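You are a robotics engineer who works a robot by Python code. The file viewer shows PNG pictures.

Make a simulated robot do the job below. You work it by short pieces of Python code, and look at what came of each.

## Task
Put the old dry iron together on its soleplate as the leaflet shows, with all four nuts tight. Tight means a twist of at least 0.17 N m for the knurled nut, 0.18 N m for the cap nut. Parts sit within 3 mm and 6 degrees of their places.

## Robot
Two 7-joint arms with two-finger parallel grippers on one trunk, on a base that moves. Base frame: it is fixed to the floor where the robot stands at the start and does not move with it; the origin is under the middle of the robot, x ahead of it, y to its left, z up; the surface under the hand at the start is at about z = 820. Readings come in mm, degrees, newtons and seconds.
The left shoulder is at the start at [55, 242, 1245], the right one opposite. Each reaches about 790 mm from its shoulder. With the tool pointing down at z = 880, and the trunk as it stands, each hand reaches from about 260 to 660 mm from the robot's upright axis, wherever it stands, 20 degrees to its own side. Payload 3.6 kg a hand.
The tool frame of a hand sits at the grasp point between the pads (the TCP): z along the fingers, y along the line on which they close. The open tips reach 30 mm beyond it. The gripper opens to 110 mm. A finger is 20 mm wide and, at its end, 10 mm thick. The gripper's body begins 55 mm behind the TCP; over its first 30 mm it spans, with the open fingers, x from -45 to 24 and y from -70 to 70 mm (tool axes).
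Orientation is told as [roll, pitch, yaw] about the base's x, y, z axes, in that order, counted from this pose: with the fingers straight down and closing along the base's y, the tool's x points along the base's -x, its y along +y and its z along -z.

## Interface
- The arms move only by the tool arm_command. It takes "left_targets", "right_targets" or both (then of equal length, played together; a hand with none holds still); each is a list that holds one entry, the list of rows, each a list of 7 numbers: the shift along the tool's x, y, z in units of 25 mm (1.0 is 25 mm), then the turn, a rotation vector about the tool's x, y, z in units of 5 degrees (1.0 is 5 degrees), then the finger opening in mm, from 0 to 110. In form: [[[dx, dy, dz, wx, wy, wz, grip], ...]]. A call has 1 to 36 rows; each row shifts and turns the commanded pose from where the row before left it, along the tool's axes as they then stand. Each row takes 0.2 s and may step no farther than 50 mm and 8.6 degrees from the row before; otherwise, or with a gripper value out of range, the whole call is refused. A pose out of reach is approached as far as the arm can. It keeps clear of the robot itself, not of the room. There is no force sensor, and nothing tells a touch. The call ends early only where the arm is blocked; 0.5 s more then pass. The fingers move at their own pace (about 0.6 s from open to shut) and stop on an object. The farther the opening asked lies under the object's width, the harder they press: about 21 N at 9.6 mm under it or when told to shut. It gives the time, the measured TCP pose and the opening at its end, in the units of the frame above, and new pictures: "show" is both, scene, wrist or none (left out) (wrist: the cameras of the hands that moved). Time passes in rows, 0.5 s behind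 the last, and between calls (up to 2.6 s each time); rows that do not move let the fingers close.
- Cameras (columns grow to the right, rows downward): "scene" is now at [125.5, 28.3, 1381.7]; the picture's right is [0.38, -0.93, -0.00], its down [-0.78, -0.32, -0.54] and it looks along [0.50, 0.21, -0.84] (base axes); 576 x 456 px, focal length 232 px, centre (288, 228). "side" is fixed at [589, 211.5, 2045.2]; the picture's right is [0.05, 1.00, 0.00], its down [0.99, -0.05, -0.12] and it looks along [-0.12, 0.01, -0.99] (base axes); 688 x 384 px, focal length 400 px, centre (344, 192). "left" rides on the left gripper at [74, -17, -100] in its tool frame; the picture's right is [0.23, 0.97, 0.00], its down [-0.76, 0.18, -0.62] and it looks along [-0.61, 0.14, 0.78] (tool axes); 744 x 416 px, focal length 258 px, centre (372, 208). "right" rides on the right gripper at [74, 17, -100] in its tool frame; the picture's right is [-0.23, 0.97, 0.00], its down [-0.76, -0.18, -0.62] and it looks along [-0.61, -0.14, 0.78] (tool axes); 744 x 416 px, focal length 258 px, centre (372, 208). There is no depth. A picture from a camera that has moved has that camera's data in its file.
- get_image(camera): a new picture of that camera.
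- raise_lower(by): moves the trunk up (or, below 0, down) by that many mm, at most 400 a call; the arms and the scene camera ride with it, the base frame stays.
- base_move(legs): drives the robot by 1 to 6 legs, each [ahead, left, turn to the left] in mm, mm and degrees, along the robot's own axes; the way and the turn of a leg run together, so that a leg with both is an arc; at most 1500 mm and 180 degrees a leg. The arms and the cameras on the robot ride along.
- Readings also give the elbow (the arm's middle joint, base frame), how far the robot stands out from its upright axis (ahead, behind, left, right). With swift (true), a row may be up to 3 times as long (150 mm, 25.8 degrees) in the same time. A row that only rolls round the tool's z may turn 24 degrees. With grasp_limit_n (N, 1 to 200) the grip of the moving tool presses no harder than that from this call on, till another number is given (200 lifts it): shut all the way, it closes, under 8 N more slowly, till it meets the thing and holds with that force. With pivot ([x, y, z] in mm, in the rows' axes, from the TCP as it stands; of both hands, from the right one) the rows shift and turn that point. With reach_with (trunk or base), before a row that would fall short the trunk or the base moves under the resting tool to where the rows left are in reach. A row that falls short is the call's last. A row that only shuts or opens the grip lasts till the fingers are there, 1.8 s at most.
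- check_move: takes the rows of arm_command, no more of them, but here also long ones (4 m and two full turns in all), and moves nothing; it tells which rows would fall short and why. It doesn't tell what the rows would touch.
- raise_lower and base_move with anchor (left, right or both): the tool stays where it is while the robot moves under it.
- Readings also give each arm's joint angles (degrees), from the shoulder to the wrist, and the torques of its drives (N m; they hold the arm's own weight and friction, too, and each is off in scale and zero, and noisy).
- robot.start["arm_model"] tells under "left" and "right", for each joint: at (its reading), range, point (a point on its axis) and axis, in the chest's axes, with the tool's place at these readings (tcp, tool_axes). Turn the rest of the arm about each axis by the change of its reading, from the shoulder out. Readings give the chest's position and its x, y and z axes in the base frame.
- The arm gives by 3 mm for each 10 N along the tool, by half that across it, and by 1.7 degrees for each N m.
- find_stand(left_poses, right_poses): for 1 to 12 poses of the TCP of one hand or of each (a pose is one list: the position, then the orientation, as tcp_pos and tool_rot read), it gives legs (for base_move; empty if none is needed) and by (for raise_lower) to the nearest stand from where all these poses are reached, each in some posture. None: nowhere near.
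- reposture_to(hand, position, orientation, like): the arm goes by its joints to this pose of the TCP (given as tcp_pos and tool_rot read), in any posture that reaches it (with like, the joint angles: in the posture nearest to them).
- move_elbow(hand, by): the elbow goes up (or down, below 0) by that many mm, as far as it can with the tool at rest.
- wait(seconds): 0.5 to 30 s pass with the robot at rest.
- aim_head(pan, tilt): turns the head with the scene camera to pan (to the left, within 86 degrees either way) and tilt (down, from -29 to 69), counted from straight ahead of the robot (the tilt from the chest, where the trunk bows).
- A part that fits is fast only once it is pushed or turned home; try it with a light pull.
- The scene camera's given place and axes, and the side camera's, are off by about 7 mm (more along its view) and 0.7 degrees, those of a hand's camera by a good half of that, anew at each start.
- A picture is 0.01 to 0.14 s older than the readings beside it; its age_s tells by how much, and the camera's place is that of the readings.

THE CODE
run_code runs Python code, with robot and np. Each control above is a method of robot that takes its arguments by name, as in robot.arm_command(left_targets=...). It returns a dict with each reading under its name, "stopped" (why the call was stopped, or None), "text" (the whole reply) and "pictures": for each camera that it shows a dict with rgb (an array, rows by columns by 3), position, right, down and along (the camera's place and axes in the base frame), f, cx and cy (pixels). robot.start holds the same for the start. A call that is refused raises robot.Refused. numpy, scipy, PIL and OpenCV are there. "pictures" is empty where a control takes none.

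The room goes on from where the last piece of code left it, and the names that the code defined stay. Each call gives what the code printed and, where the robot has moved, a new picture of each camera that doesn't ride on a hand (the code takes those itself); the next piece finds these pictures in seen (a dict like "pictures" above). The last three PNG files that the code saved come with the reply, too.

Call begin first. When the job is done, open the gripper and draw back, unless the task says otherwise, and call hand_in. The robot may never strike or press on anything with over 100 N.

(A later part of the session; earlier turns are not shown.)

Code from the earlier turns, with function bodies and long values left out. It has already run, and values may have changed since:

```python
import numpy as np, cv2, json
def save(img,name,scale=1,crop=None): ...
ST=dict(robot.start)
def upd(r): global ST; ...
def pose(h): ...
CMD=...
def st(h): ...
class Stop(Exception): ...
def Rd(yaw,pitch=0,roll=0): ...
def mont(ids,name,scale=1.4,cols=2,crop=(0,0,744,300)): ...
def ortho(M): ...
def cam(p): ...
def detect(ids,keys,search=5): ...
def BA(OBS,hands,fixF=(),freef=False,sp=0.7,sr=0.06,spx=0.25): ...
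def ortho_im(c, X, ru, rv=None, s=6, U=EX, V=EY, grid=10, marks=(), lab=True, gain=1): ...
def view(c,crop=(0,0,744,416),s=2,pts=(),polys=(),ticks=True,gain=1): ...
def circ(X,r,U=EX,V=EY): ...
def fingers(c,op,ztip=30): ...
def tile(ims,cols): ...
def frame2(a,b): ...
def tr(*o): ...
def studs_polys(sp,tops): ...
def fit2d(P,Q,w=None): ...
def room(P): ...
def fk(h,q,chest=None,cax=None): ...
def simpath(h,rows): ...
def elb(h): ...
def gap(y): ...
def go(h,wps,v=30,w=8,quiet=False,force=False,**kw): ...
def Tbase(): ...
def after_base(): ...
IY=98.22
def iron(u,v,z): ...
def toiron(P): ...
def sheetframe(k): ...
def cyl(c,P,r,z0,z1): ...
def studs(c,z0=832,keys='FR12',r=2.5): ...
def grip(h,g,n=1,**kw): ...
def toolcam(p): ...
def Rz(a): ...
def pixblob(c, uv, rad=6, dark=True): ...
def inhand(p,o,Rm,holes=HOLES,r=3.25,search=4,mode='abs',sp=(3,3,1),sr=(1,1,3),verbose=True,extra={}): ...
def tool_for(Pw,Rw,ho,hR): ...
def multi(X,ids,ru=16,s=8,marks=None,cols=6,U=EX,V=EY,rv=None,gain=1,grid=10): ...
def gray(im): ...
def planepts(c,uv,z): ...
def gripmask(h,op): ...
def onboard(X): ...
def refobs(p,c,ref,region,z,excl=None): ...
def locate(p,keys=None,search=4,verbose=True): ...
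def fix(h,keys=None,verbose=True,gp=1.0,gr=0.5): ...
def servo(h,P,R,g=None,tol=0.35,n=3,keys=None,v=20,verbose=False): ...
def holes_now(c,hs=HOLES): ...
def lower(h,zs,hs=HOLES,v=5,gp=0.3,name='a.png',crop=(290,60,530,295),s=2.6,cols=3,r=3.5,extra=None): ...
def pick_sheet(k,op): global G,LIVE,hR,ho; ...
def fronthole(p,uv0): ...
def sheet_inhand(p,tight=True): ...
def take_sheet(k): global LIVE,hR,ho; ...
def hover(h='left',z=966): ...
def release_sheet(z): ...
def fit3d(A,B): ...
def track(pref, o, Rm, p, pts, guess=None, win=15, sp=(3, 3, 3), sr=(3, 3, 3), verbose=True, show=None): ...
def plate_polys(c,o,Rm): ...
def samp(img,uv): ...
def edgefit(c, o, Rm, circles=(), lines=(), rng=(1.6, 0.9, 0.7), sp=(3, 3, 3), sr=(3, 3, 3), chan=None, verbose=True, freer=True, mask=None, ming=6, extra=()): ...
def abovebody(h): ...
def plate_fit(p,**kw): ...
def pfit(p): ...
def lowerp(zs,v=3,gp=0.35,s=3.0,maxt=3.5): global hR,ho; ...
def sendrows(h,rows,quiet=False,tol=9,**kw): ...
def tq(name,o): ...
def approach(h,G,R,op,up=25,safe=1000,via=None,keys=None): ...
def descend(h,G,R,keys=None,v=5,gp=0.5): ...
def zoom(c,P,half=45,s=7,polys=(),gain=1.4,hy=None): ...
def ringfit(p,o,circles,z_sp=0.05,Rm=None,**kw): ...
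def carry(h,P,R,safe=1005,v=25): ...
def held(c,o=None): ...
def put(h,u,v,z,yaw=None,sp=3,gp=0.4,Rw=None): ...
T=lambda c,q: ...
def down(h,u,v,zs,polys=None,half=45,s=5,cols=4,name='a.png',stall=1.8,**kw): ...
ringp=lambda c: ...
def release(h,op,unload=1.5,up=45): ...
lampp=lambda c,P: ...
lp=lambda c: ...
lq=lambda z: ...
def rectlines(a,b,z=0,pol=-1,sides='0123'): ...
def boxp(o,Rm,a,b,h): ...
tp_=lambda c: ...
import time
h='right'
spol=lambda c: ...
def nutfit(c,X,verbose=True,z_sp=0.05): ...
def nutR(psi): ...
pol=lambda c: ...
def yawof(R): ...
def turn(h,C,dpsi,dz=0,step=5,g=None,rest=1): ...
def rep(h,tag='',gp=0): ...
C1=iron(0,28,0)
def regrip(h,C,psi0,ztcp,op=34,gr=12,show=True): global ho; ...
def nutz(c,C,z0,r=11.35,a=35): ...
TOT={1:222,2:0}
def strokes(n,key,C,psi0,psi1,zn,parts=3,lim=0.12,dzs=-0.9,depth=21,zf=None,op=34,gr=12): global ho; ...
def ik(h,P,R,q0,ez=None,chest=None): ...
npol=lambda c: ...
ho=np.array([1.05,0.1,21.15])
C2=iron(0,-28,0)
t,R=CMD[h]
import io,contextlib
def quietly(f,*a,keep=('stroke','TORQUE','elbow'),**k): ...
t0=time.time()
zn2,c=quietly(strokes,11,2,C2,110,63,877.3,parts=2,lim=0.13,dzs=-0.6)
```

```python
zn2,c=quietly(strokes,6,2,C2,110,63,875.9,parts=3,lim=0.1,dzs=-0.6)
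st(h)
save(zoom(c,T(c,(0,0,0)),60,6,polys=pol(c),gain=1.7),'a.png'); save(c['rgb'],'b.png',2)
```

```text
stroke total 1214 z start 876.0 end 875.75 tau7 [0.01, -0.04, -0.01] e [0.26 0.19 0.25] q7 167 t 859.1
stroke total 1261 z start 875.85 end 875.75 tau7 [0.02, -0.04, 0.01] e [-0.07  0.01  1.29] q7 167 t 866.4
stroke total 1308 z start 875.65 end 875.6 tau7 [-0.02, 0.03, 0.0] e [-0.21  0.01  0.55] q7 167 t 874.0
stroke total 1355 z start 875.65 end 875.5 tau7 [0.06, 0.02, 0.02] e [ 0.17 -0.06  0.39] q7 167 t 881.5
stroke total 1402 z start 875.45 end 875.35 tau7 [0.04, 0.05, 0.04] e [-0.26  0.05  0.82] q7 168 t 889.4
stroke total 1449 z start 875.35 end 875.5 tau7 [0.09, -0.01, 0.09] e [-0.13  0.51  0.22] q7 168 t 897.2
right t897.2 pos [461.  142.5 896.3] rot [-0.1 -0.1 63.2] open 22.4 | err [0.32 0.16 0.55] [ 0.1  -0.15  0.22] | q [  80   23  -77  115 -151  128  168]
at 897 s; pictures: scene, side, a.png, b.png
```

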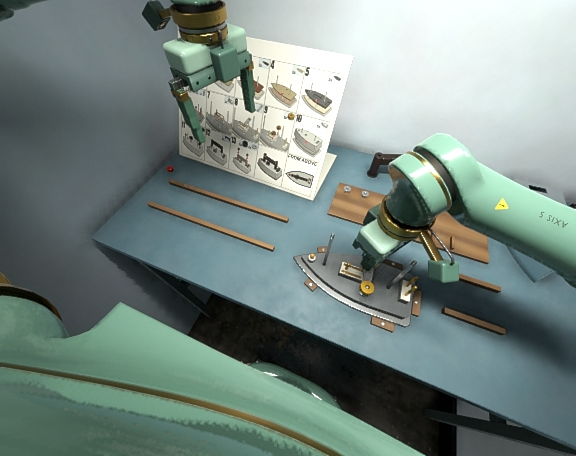

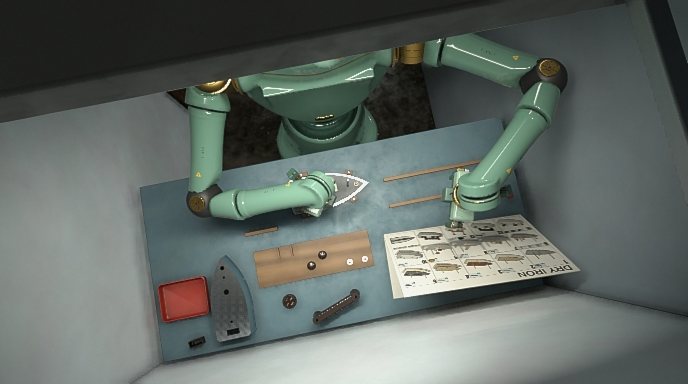

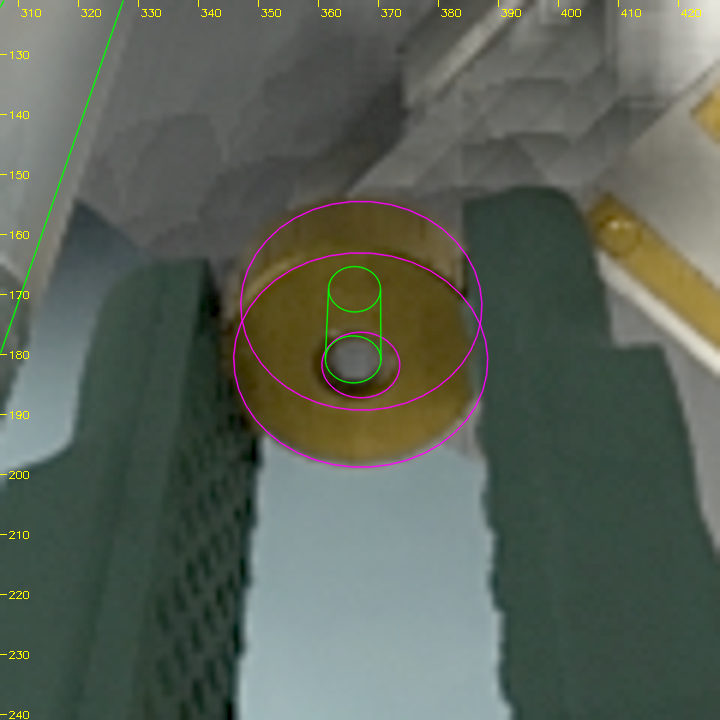

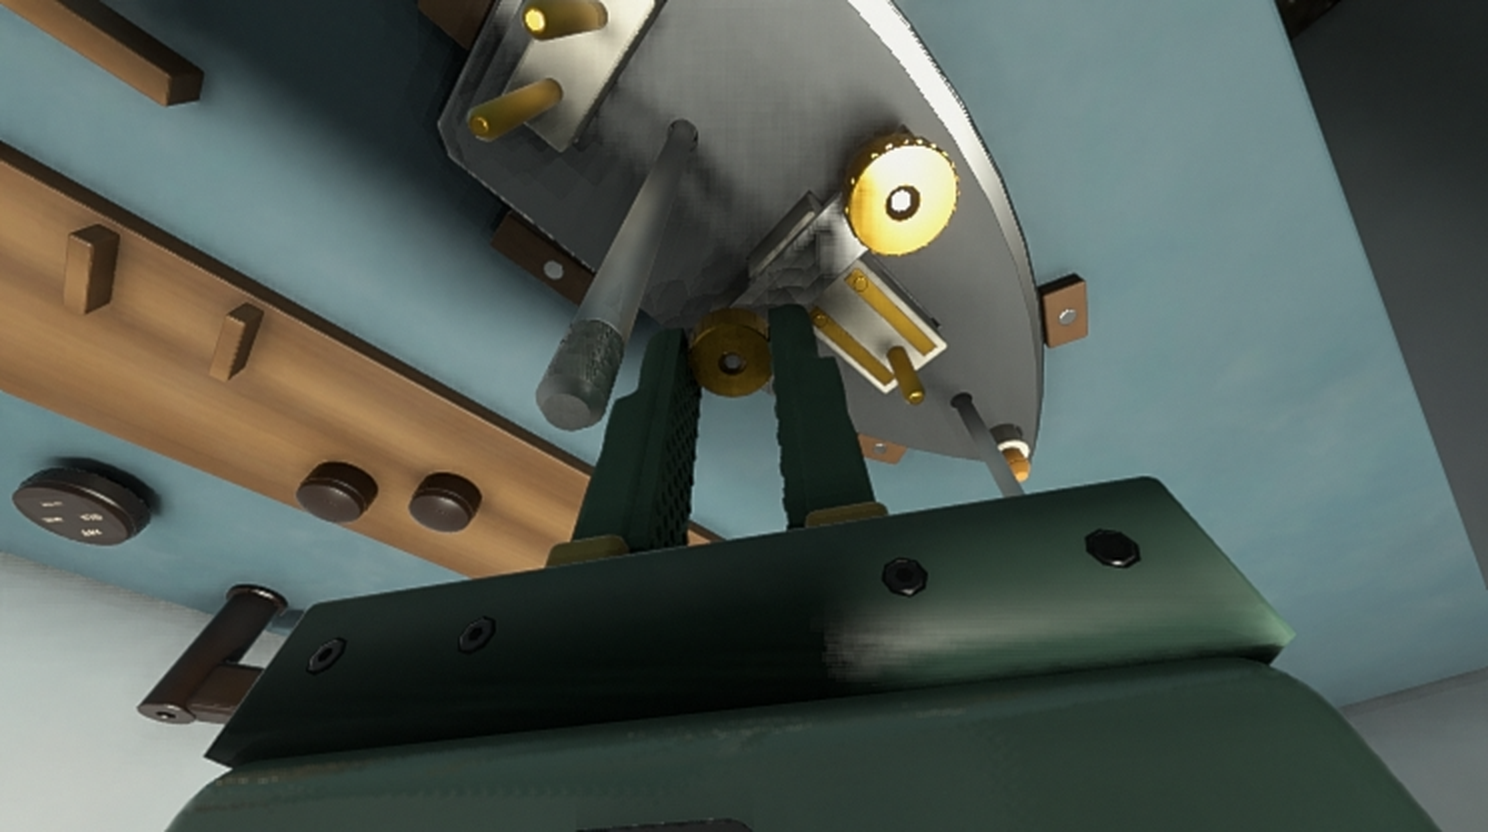

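```python
def tau7(h,n=6):
    v=[ST[h+'_joint torques'][6]]
    for i in range(n-1): upd(robot.wait(seconds=0.5)); v.append(ST[h+'_joint torques'][6])
    return np.array(v)
print(tau7(h,8))
grip(h,34,1); print(tau7(h,8))
turn(h,C2,45,step=8,g=34)
t,R=CMD[h]
go(h,[(t+[0,0,25],None,34,8)],quiet=True)
go(h,[(iron(0,28,922),Rd(125),34,10),(iron(0,28,915),Rd(150),34,10),(None,None,34)],quiet=True); c=fix(h,gp=0.8)
go(h,[(iron(0,28,898),Rd(178),34,5),(None,None,34)],quiet=True); c=fix(h,gp=0.6); st(h)
print(nutz(c,C1,876.6))
save(c['rgb'],'b.png',2)
```

```text
[ 0.09  0.01  0.02 -0.02 -0.04 -0.04 -0.01  0.  ]
   grip 34 -> 34.1
[-0.11 -0.07 -0.07 -0.05 -0.05 -0.06 -0.06 -0.07]
  pic 476 feats ['S0', 'S3'] 0 corr [ 0.79  0.08  0.84  0.01 -0.01  0.  ] med 0.03 | tool [404.94 133.55 914.02] [ -0.21  -0.07 150.13] vs cmd [-0.2  -0.79 -0.98]
  pic 477 feats ['S1', 'S3'] 0 corr [-0.71 -0.23 -0.25 -0.    0.   -0.  ] med 0.01 | tool [405.75 134.63 897.42] [ -0.06  -0.25 178.05] vs cmd [ 0.61  0.28 -0.58]
right t911.4 pos [405.5 134.6 897.8] rot [ -0.1  -0.2 178. ] open 34.1 | err [-0.01  0.08  0.15] [ 0.07  0.07 -0.02] | q [  94   24  -94  126 -133  107   78] 
876.3
at 911 s; pictures: scene, side, b.png
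```

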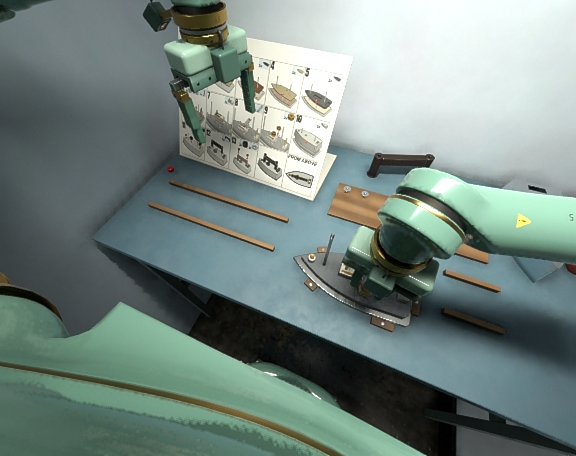

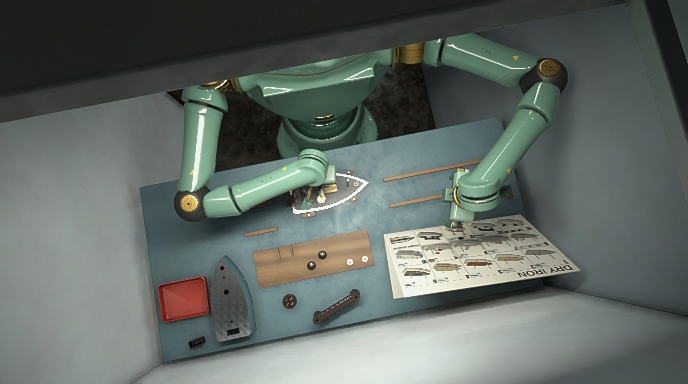

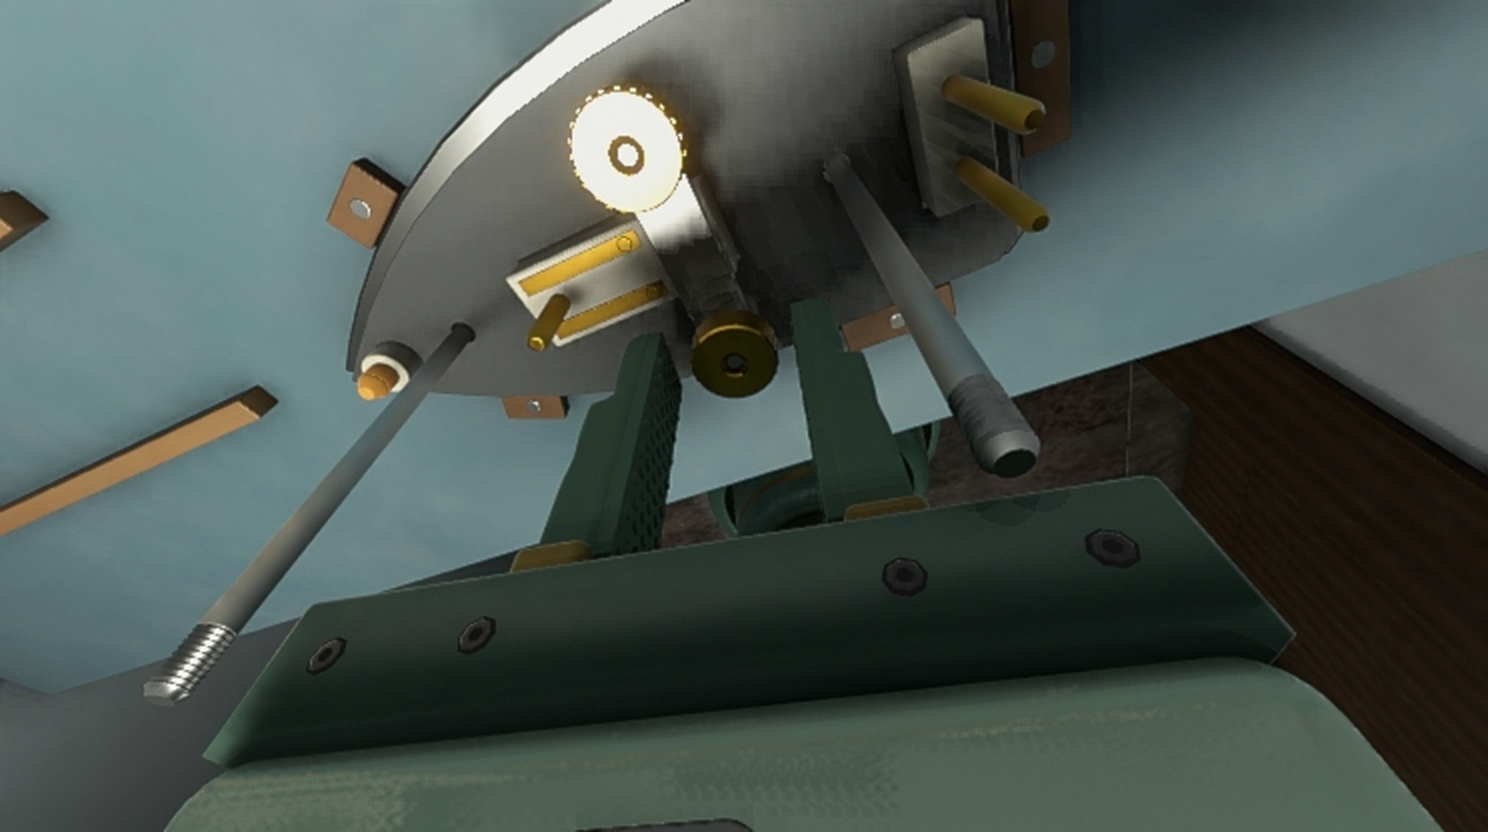

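```python
def strokes(n,key,C,psi0,psi1,zn,parts=3,lim=0.12,dzs=-0.9,depth=21,zf=None,op=34,gr=12,step=5):
    global ho
    zf=zf or nutz
    for k in range(n):
        c=regrip(h,C,psi0,zn+depth,op=op,gr=gr); z=zf(c,C,zn)
        if abs(z-zn)<1.5: zn=z
        ho=c['R'].T@(np.array([C[0],C[1],zn])-c['t']); taus=[];ops=[ST[h+'_opening']];lag=[]
        for i in range(parts):
            turn(h,C,(psi1-psi0)/parts,dz=dzs/parts,rest=0,step=step); TOT[key]+=(psi0-psi1)/parts; taus.append(ST[h+'_joint torques'][6]); ops.append(ST[h+'_opening']); lag.append(round(float((yawof(pose(h)[1])-yawof(CMD[h][1])+180)%360-180),2))
            if taus[-1]>lim: break
        c=fix(h,gp=0,gr=0,verbose=False)
        print(f'stroke total {TOT[key]:.0f} z start {z} end {zf(c,C,zn)} tau7',taus,'op',ops,'lag',lag,'ez',round(float((c['t']-CMD[h][0])[2]),1),'q7',round(ST[h+'_joint angles'][6]),'pic',c['id'])
        if taus[-1]>lim: print('TORQUE'); break
    return zn,c
zn,c=quietly(strokes,7,1,C1,178,90,876.3,parts=4,lim=0.14,dzs=-0.6)
save(zoom(c,T(c,(0,0,0)),60,6,polys=pol(c),gain=1.7),'a.png')
```

```text
stroke total 1135 z start 876.5 end 875.8 tau7 [-0.05, -0.02, -0.02, -0.02] op [22.0, 22.0, 22.0, 22.0, 22.0] lag [-0.27, -0.07, -0.17, -0.17] ez -0.5 q7 153 pic 480
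stroke total 1223 z start 876.3 end 875.8 tau7 [0.0, -0.02, 0.0, 0.0] op [22.3, 22.3, 22.3, 22.3, 22.3] lag [-0.13, 0.17, -0.33, -0.13] ez 0.3 q7 154 pic 484
stroke total 1311 z start 876.2 end 875.5 tau7 [-0.02, 0.02, 0.02, 0.05] op [22.1, 22.1, 22.1, 22.1, 22.1] lag [0.3, 0.5, 0.1, 0.2] ez 0.6 q7 154 pic 488
stroke total 1399 z start 875.85 end 874.7 tau7 [0.02, 0.06, 0.02, 0.1] op [22.4, 22.4, 22.4, 22.4, 22.4] lag [0.24, 0.24, 0.34, 0.34] ez 0.1 q7 154 pic 492
stroke total 1487 z start 875.75 end 874.8 tau7 [0.09, 0.11, 0.13, 0.13] op [22.5, 22.5, 22.5, 22.5, 22.6] lag [0.2, 0.2, 0.4, 0.2] ez 1.2 q7 154 pic 495
stroke total 1553 z start 875.45 end 875.0 tau7 [0.14, 0.14, 0.18] op [22.5, 22.3, 22.3, 22.3] lag [0.68, 0.28, 0.48] ez 0.6 q7 136 pic 499
TORQUE
at 970 s; pictures: scene, side, a.png
```

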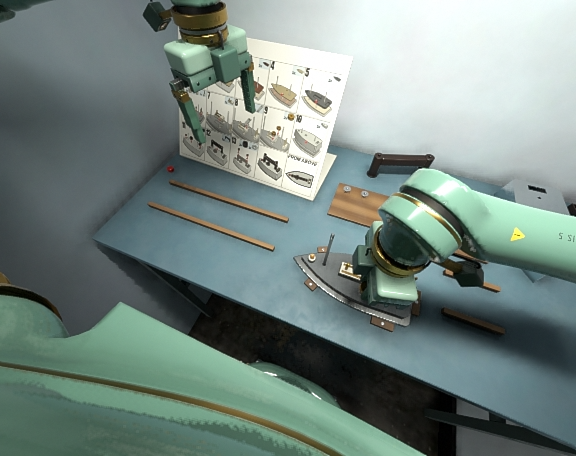

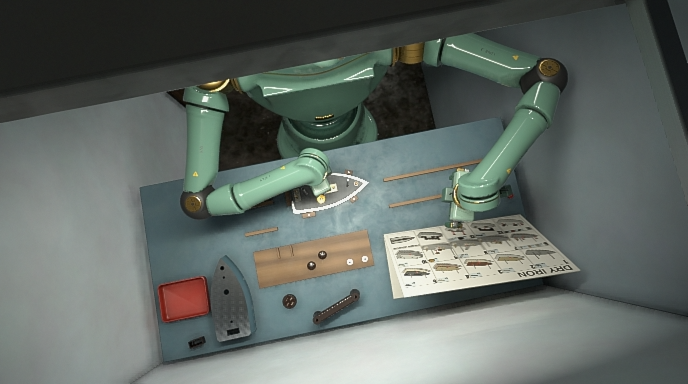

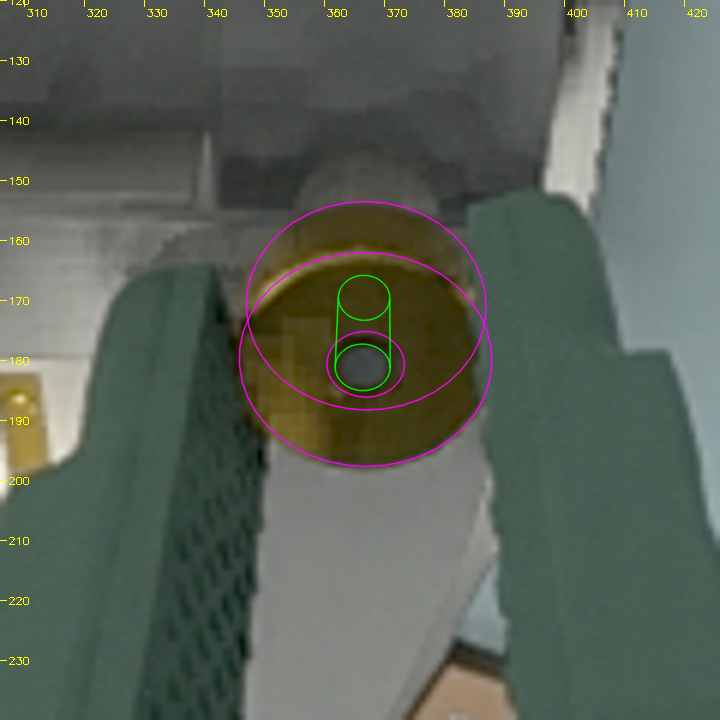

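```python
zn,c=quietly(strokes,3,1,C1,178,90,875.3,parts=4,lim=0.255,dzs=-0.5,gr=8)
print(tau7(h,4))
save(zoom(c,T(c,(0,0,0)),60,6,polys=pol(c),gain=1.7),'a.png'); save(c['rgb'],'b.png',2)
```

```text
stroke total 1641 z start 875.5 end 875.25 tau7 [0.11, 0.23, 0.05, 0.04] op [22.2, 22.5, 22.3, 22.3, 22.6] lag [0.22, 0.72, 0.42, 0.22] ez 0.2 q7 154 pic 503
stroke total 1729 z start 875.55 end 874.85 tau7 [0.1, 0.2, 0.05, 0.07] op [22.5, 23.1, 22.4, 22.2, 22.6] lag [0.43, 0.63, 0.03, 0.33] ez 0.9 q7 154 pic 506
stroke total 1817 z start 875.65 end 874.8 tau7 [0.09, 0.18, -0.06, 0.06] op [22.5, 22.7, 22.3, 22.5, 22.6] lag [0.32, 0.72, -0.08, 0.42] ez 0.7 q7 154 pic 510
[ 0.06  0.01 -0.05 -0.08]
at 1004 s; pictures: scene, side, a.png, b.png
```

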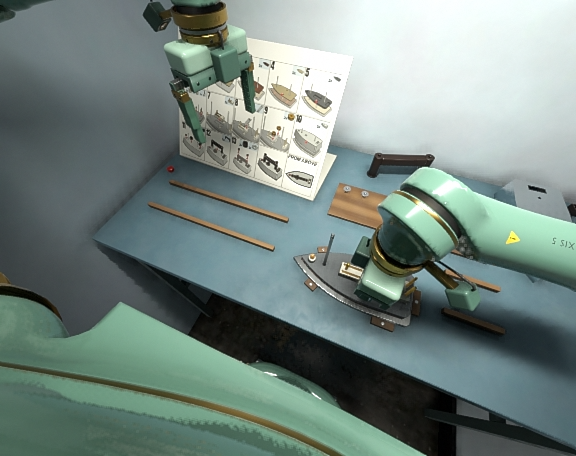

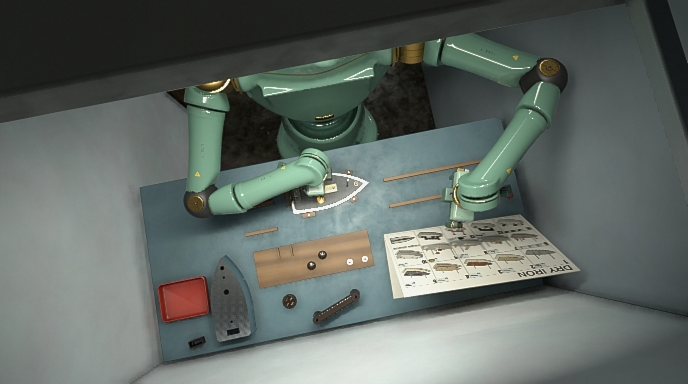

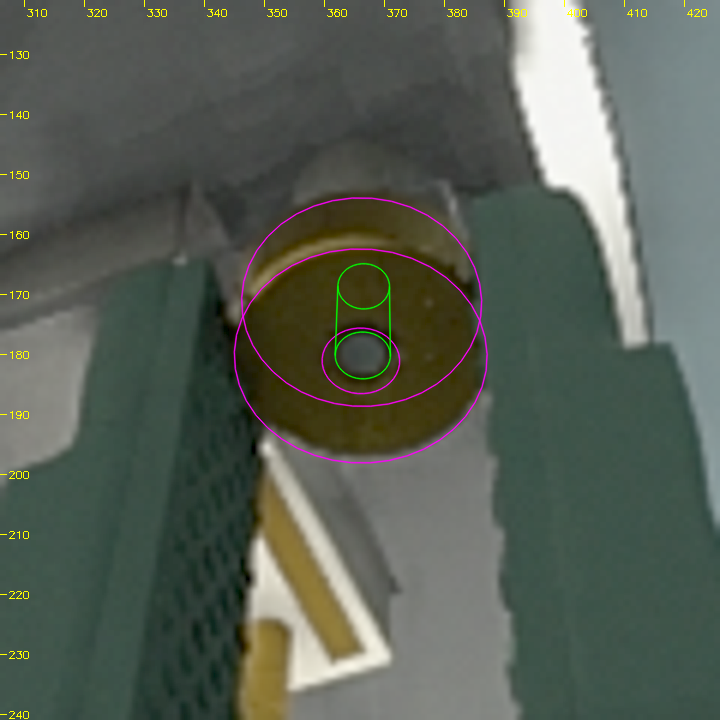

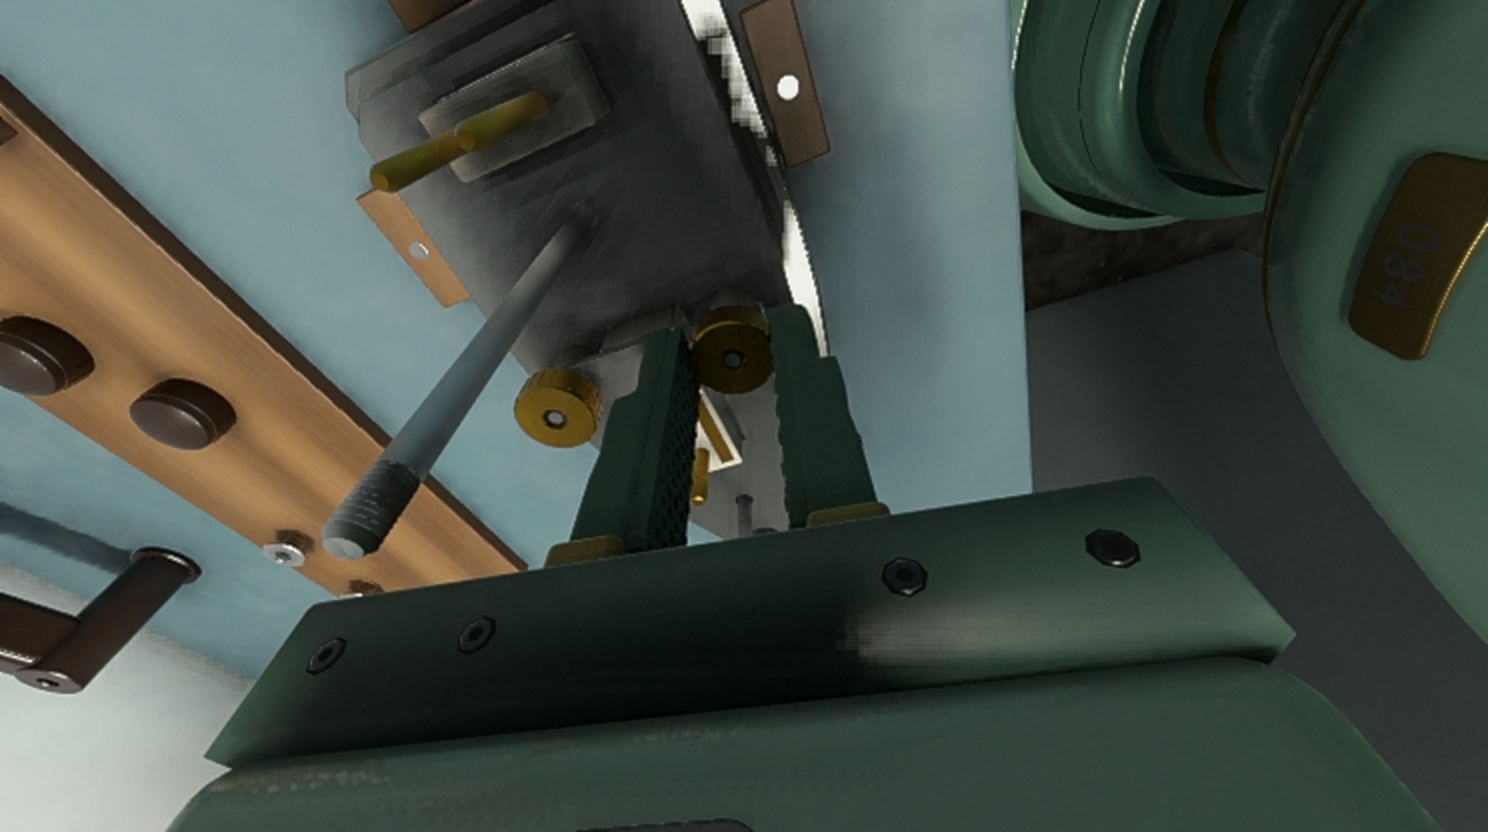

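```python
grip(h,34,1)
turn(h,C1,35,step=8,g=34)
t,R=CMD[h]
go(h,[(t+[0,0,26],None,34,8)],quiet=True)
go(h,[(iron(0,-28,922),Rd(108),34,10),(None,None,34)],quiet=True)
r=upd(robot.move_elbow(hand=h,by=float(1055-elb(h)[2]))); st(h); c=fix(h,gp=0.8)
go(h,[(iron(0,-28,905),Rd(108),34,6),(None,None,34)],quiet=True); c=fix(h,gp=0.6)
go(h,[(iron(0,-28,896.5),Rd(108),34,5),(None,None,34)],quiet=True); c=fix(h,gp=0.5); st(h)
zn2,c=quietly(strokes,6,2,C2,110,65,875.3,parts=3,lim=0.3,dzs=-0.4,gr=8)
save(c['rgb'],'b.png',2)
```

```text
grip 34 -> 33.6
right t1009.2 pos [461.  142.8 923.6] rot [  0.1  -0.1 108.1] open 33.6 | err [0.44 0.45 1.6 ] [0.06 0.13 0.1 ] | q [  83   22  -75  116 -150  131  122] 
  pic 511 feats ['S0', 'S3', 'S4'] 0 corr [-0.06  0.05 -0.28  0.02 -0.   -0.01] med 0.11 | tool [461.14 143.64 922.97] [  0.1   -0.11 108.11] vs cmd [0.58 1.29 0.97]
  pic 512 feats ['S0', 'S4'] 0 corr [ 0.57 -0.24 -0.52  0.   -0.   -0.01] med 0.03 | tool [460.29 141.24 904.19] [  0.12   0.04 108.1 ] vs cmd [-0.27 -1.11 -0.81]
  pic 513 feats ['S0', 'S3', 'S4'] 0 corr [ 0.44 -0.3  -0.48  0.03 -0.   -0.05] med 0.3 | tool [459.84 142.5  896.94] [  0.1   -0.   108.09] vs cmd [-0.72  0.14  0.44]
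right t1011.1 pos [459.7 142.4 897.4] rot [  0.1   0.  108.1] open 33.6 | err [-0.5  -0.03  0.68] [-0.02  0.05  0.05] | q [  84   23  -81  115 -145  122  128] 
stroke total 1494 z start 874.9 end 875.0 tau7 [0.08, 0.07, 0.03] op [22.5, 22.5, 22.6, 22.4] lag [-0.03, 0.07, 0.07] ez 0.6 q7 164 pic 516
stroke total 1539 z start 874.95 end 874.8 tau7 [0.12, 0.12, 0.13] op [22.4, 22.4, 22.4, 22.5] lag [0.25, 0.45, 0.35] ez 0.6 q7 164 pic 520
stroke total 1584 z start 874.6 end 874.95 tau7 [0.06, 0.13, 0.05] op [22.4, 22.4, 22.5, 22.4] lag [0.09, 0.49, 0.19] ez 0.5 q7 164 pic 524
stroke total 1629 z start 874.65 end 875.1 tau7 [0.05, 0.18, 0.06] op [22.4, 22.3, 22.5, 22.4] lag [-0.11, 0.49, 0.09] ez 0.6 q7 164 pic 527
stroke total 1674 z start 874.85 end 874.95 tau7 [0.07, 0.15, 0.02] op [22.4, 22.5, 22.2, 22.4] lag [-0.02, 0.28, 0.18] ez 0.6 q7 164 pic 531
stroke total 1719 z start 874.75 end 874.95 tau7 [0.05, 0.18, 0.07] op [22.6, 22.6, 22.4, 22.6] lag [0.3, 0.3, 0.1] ez 0.3 q7 164 pic 534
at 1051 s; pictures: scene, side, b.png
```

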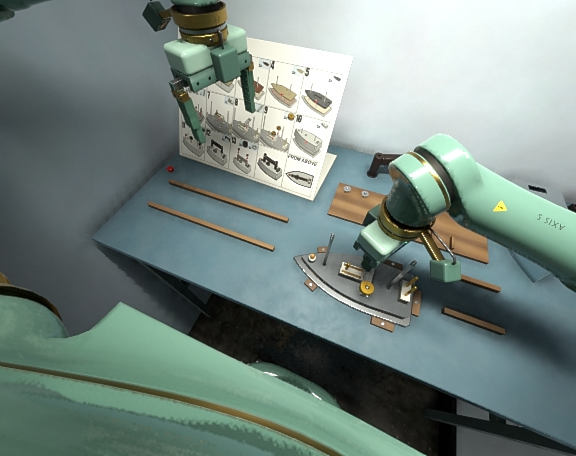

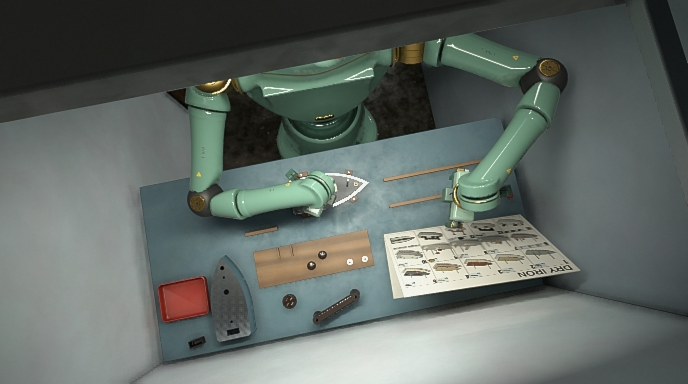

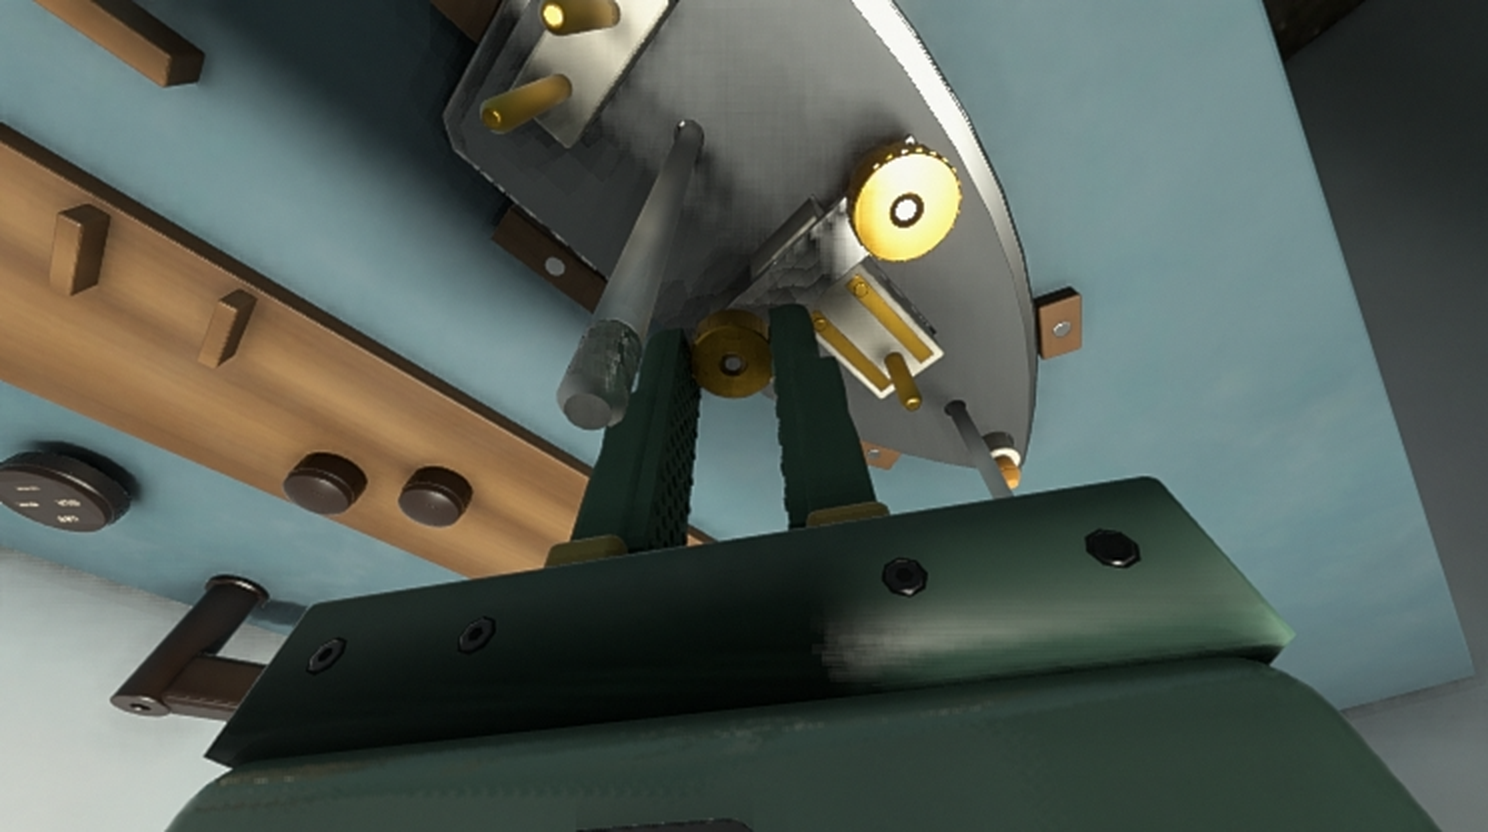

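```python
def wave(h,C,n,d,step=5):
    out=[]
    for i in range(n):
        turn(h,C,d,rest=0,step=step); out.append((yawof(CMD[h][1]),ST[h+'_joint torques'][6],ST[h+'_opening'],(yawof(pose(h)[1])-yawof(CMD[h][1])+180)%360-180))
    out=np.array(out); print('yaw',out[:,0].round()); print('tau',out[:,1]); print('op ',out[:,2]); print('lag',out[:,3].round(2)); return out
grip(h,34,1); turn(h,C2,45,step=8,g=34)
print('idle'); w0=wave(h,C2,10,-4.5)
c=regrip(h,C2,110,875+20,gr=0)
w1=wave(h,C2,15,-3)
```

```text
grip 34 -> 34.4
idle
yaw [106. 101.  97.  92.  88.  83.  79.  74.  70.  65.]
tau [-0.02 -0.04 -0.05 -0.07 -0.04 -0.09 -0.1  -0.04 -0.09 -0.03]
op  [34.4 34.4 34.4 34.4 34.4 34.4 34.4 34.4 34.4 34.4]
lag [ 0.2  0.1 -0.   0.1  0.1 -0.  -0.  -0.1 -0.1  0.1]
   grip 34 -> 34.4
  regrip pic 537 off [ 0.12 -0.35 -0.39] tau7 -0.07
   grip 0 -> 22.4
yaw [107. 104. 101.  98.  95.  92.  89.  86.  83.  80.  77.  74.  71.  68.  65.]
tau [0.14 0.12 0.09 0.04 0.04 0.01 0.08 0.09 0.21 0.2  0.15 0.11 0.09 0.03 0.02]
op  [22.3 22.8 22.8 22.7 22.7 22.5 22.5 22.5 22.2 22.6 22.6 22.6 22.7 22.6 22.6]
lag [0.7 0.4 0.3 0.4 0.4 0.  0.2 0.5 0.6 0.3 0.5 0.5 0.5 0.3 0.3]
at 1070 s; pictures: scene, side
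```

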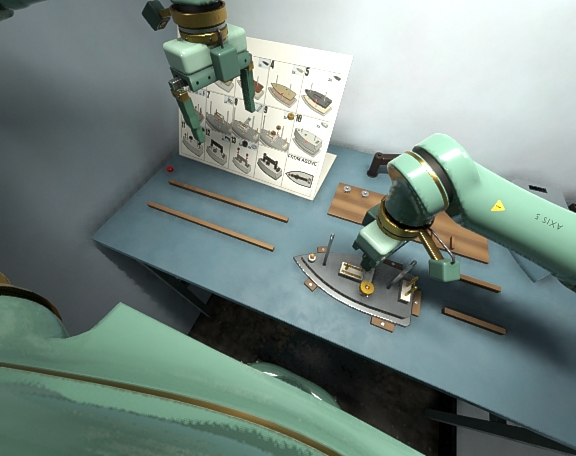

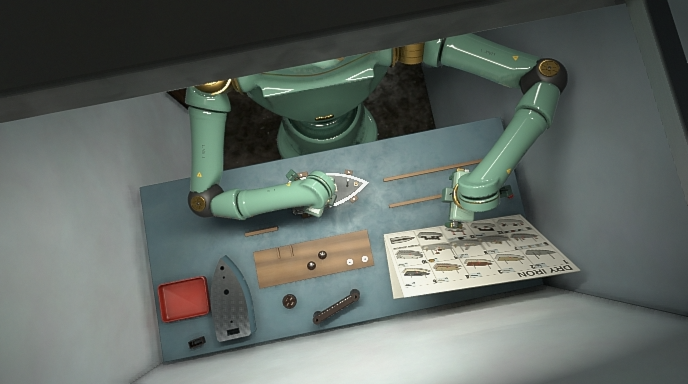

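```python
grip(h,34,1); turn(h,C2,35,step=8,g=34)
t,R=CMD[h]
go(h,[(t+[0,0,30],None,34,8),(t+[0,0,115],None,60,20),(iron(20,0,1012),Rd(150),100),(iron(20,0,1012),Rd(188),100),(None,None,100)],quiet=True); c=fix(h,gp=0.8); st(h); print(elb(h))
save(c['rgb'],'b.png',2)
r=upd(robot.move_elbow(hand=h,by=120.0)); st(h); print(elb(h))
r=upd(robot.aim_head(pan=-25,tilt=45)); save(r['pictures']['scene']['rgb'],'a.png',2.5); SC=r['pictures']['scene']
```

```text
grip 34 -> 33.4
  pic 538 feats ['S0', 'S1', 'S2', 'S3'] 0 corr [ 0.8  -0.61  0.47 -0.    0.    0.01] med 0.09 | tool [ 430.88  158.42 1011.8 ] [   0.02    0.03 -171.72] vs cmd [ 0.89  0.27 -0.2 ]
right t1077.0 pos [ 430.   159.1 1011.4] rot [   0.     0.  -171.7] open 99.4 | err [-0.7   0.74 -0.44] [0.01 0.01 0.16] | q [ 107   20  -83  117 -121  118   58] 
[ 456.09 -191.91 1171.  ]
right t1078.3 pos [ 430.1  159.  1011.4] rot [   0.1   -0.1 -171.9] open 99.4 | err [-0.6   0.64 -0.44] [-0.11  0.1  -0.04] | q [ 133   17 -109  117  -90   83   66] 
[ 424.07 -178.51 1289.9 ]
at 1080 s; pictures: scene, side, b.png, a.png
```

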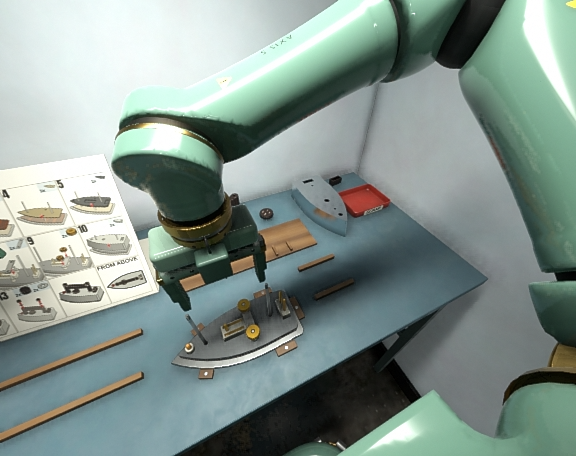

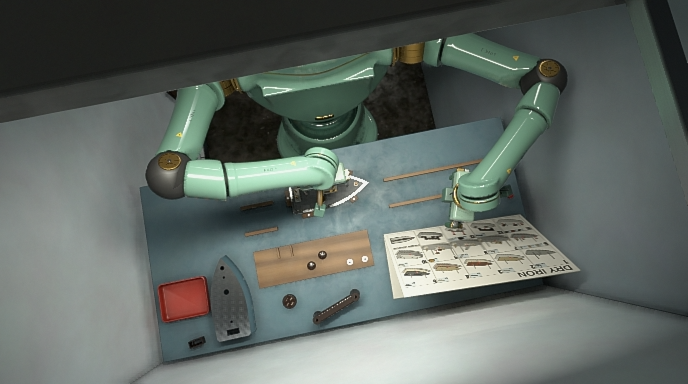

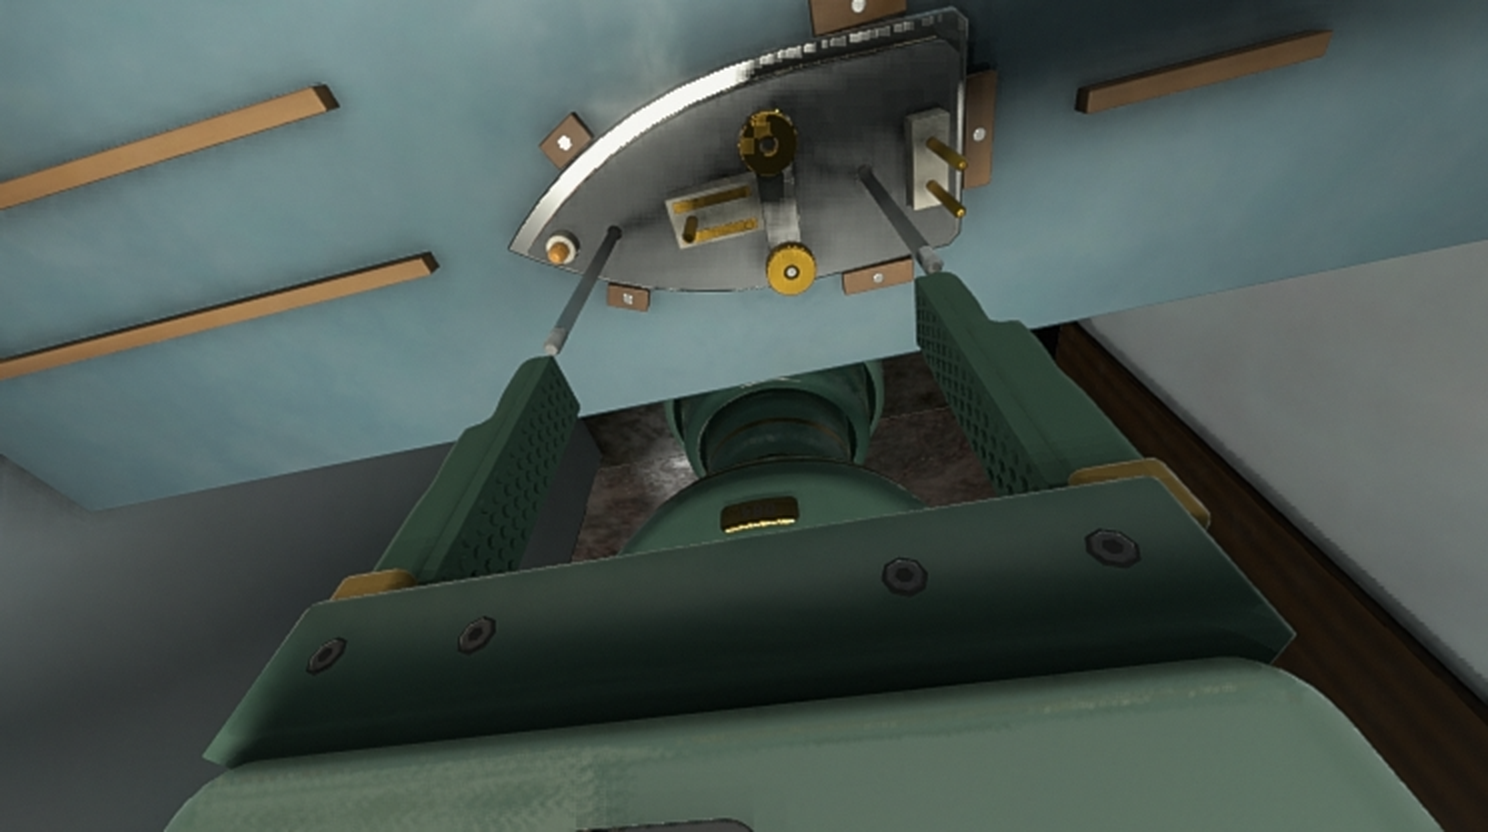

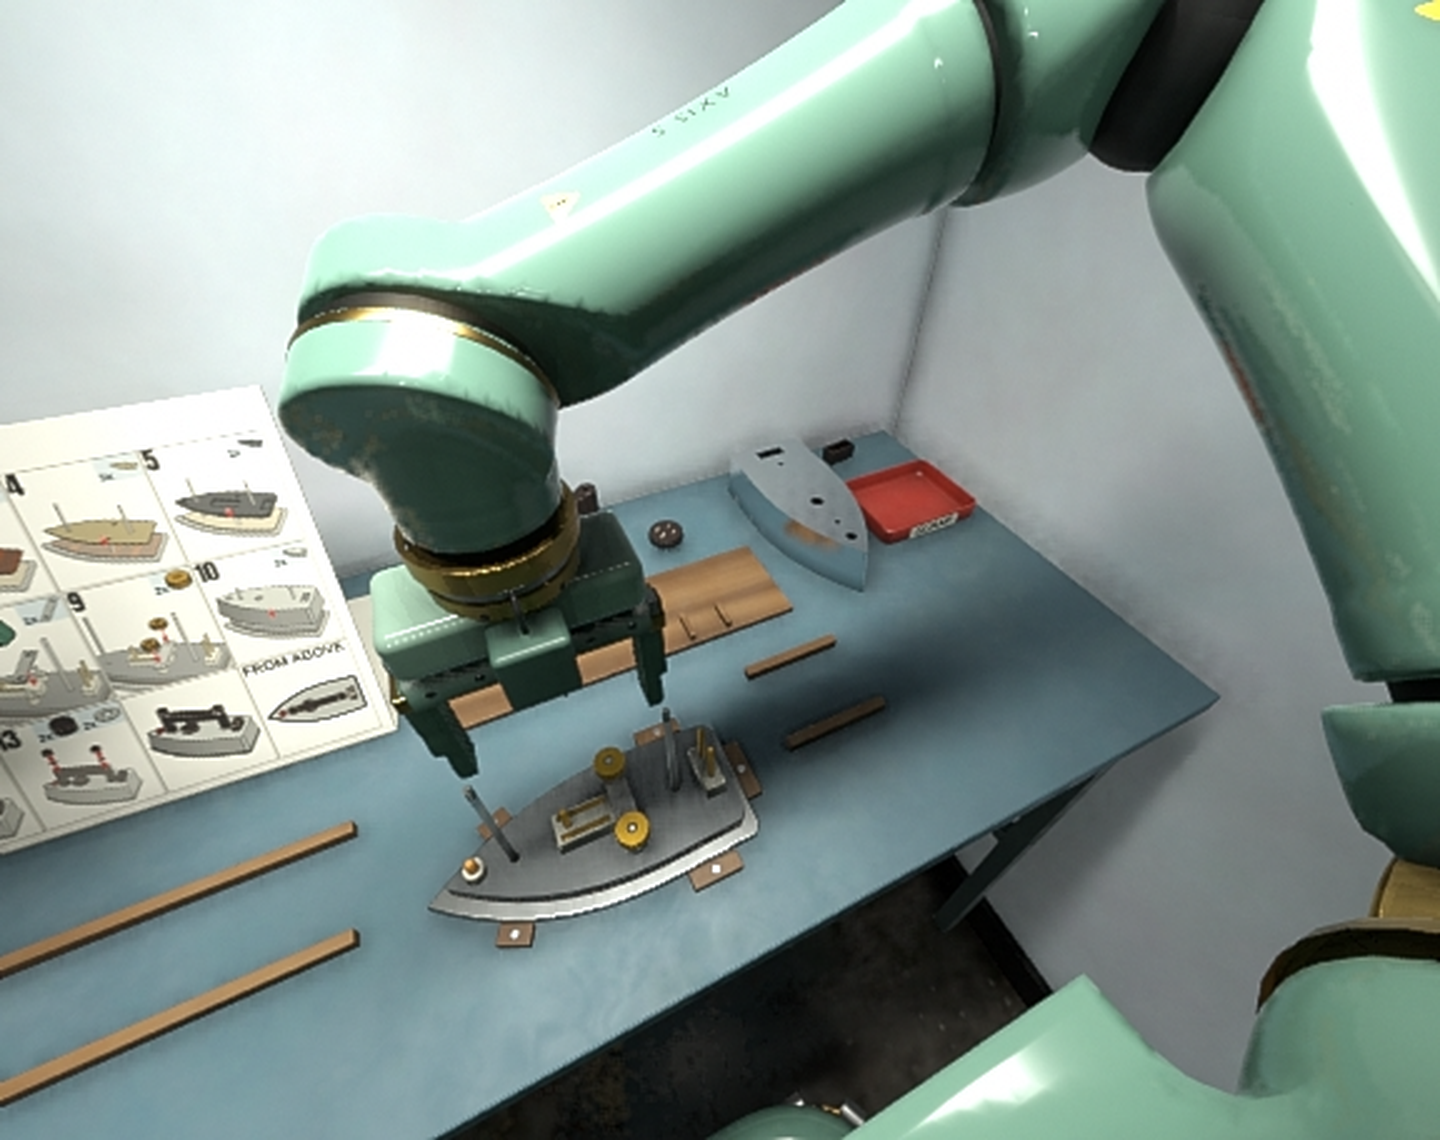

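```python
c=cam(538)
inner=boxp(iron(21.5,0,859.3),Rz(IY),30,11.75,13.6)+boxp(iron(0,0,862.3),Rz(IY),7.5,38,3)+boxp(iron(-70.3,0,857.9),Rz(IY),8,19,12)+[circ(iron(110.4,0,854.8),7),circ(iron(0,28,875.3),11.4),circ(iron(0,-28,875.3),11.4)]+studs(c,846,'FR')
save(view(c,(240,0,520,190),6,polys=inner,gain=1.6),'a.png')
CV=[]
for P,yw in(((600,0,1030),-150),((660,-130,1030),-90),((620,-180,1030),-50),((700,-200,1030),-120),((720,-200,1030),-172)):
    try:
        go(h,[(np.array(P,float),Rd(yw),110),(None,None,110)],quiet=True); c=fix(h,gp=0.5,verbose=False); CV.append(c['id']); st(h); print(elb(h))
    except Stop as e: print('skip',P,e)
mont(CV,'b.png',1.3,2,crop=(0,0,744,330))
```

```text
right t1082.0 pos [ 598.    -0.5 1030.6] rot [   0.     0.2 -150.2] open 110.4 | err [-1.16 -0.3   0.52] [ 0.03 -0.07 -0.1 ] | q [ 135   38 -122   97  -92   92    0] 
[ 383.87 -282.94 1270.8 ]
right t1084.1 pos [ 659.8 -129.6 1031.3] rot [ -0.2   0.  -90.1] open 110.4 | err [ 0.22 -0.19  0.64] [-0.01  0.08 -0.04] | q [ 133   46 -127   80  -97   99  -87] 
[ 363.09 -321.27 1248.9 ]
right t1085.7 pos [ 619.3 -178.7 1029.2] rot [  0.3   0.  -50.1] open 110.4 | err [ 0.09  1.07 -0.29] [ 0.08 -0.12 -0.03] | q [ 138   59 -126   91 -105  104 -129] 
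[ 311.47 -366.77 1227.1 ]
right t1088.0 pos [ 701.8 -200.5 1030.7] rot [  -0.3   -0.3 -120. ] open 110.4 | err [ 1.14 -0.71  0.43] [-0.06  0.21 -0.03] | q [ 126   46 -121   61 -103  107  -76] 
[ 376.66 -317.57 1218.6 ]
right t1089.9 pos [ 720.8 -200.9 1030.1] rot [   0.3    0.1 -171.9] open 110.4 | err [ 0.13 -0.71  0.28] [-0.14 -0.07  0.06] | q [ 122   42 -118   52 -105  109  -29] 
[ 392.83 -300.7  1214.2 ]
at 1090 s; pictures: scene, side, a.png, b.png
```

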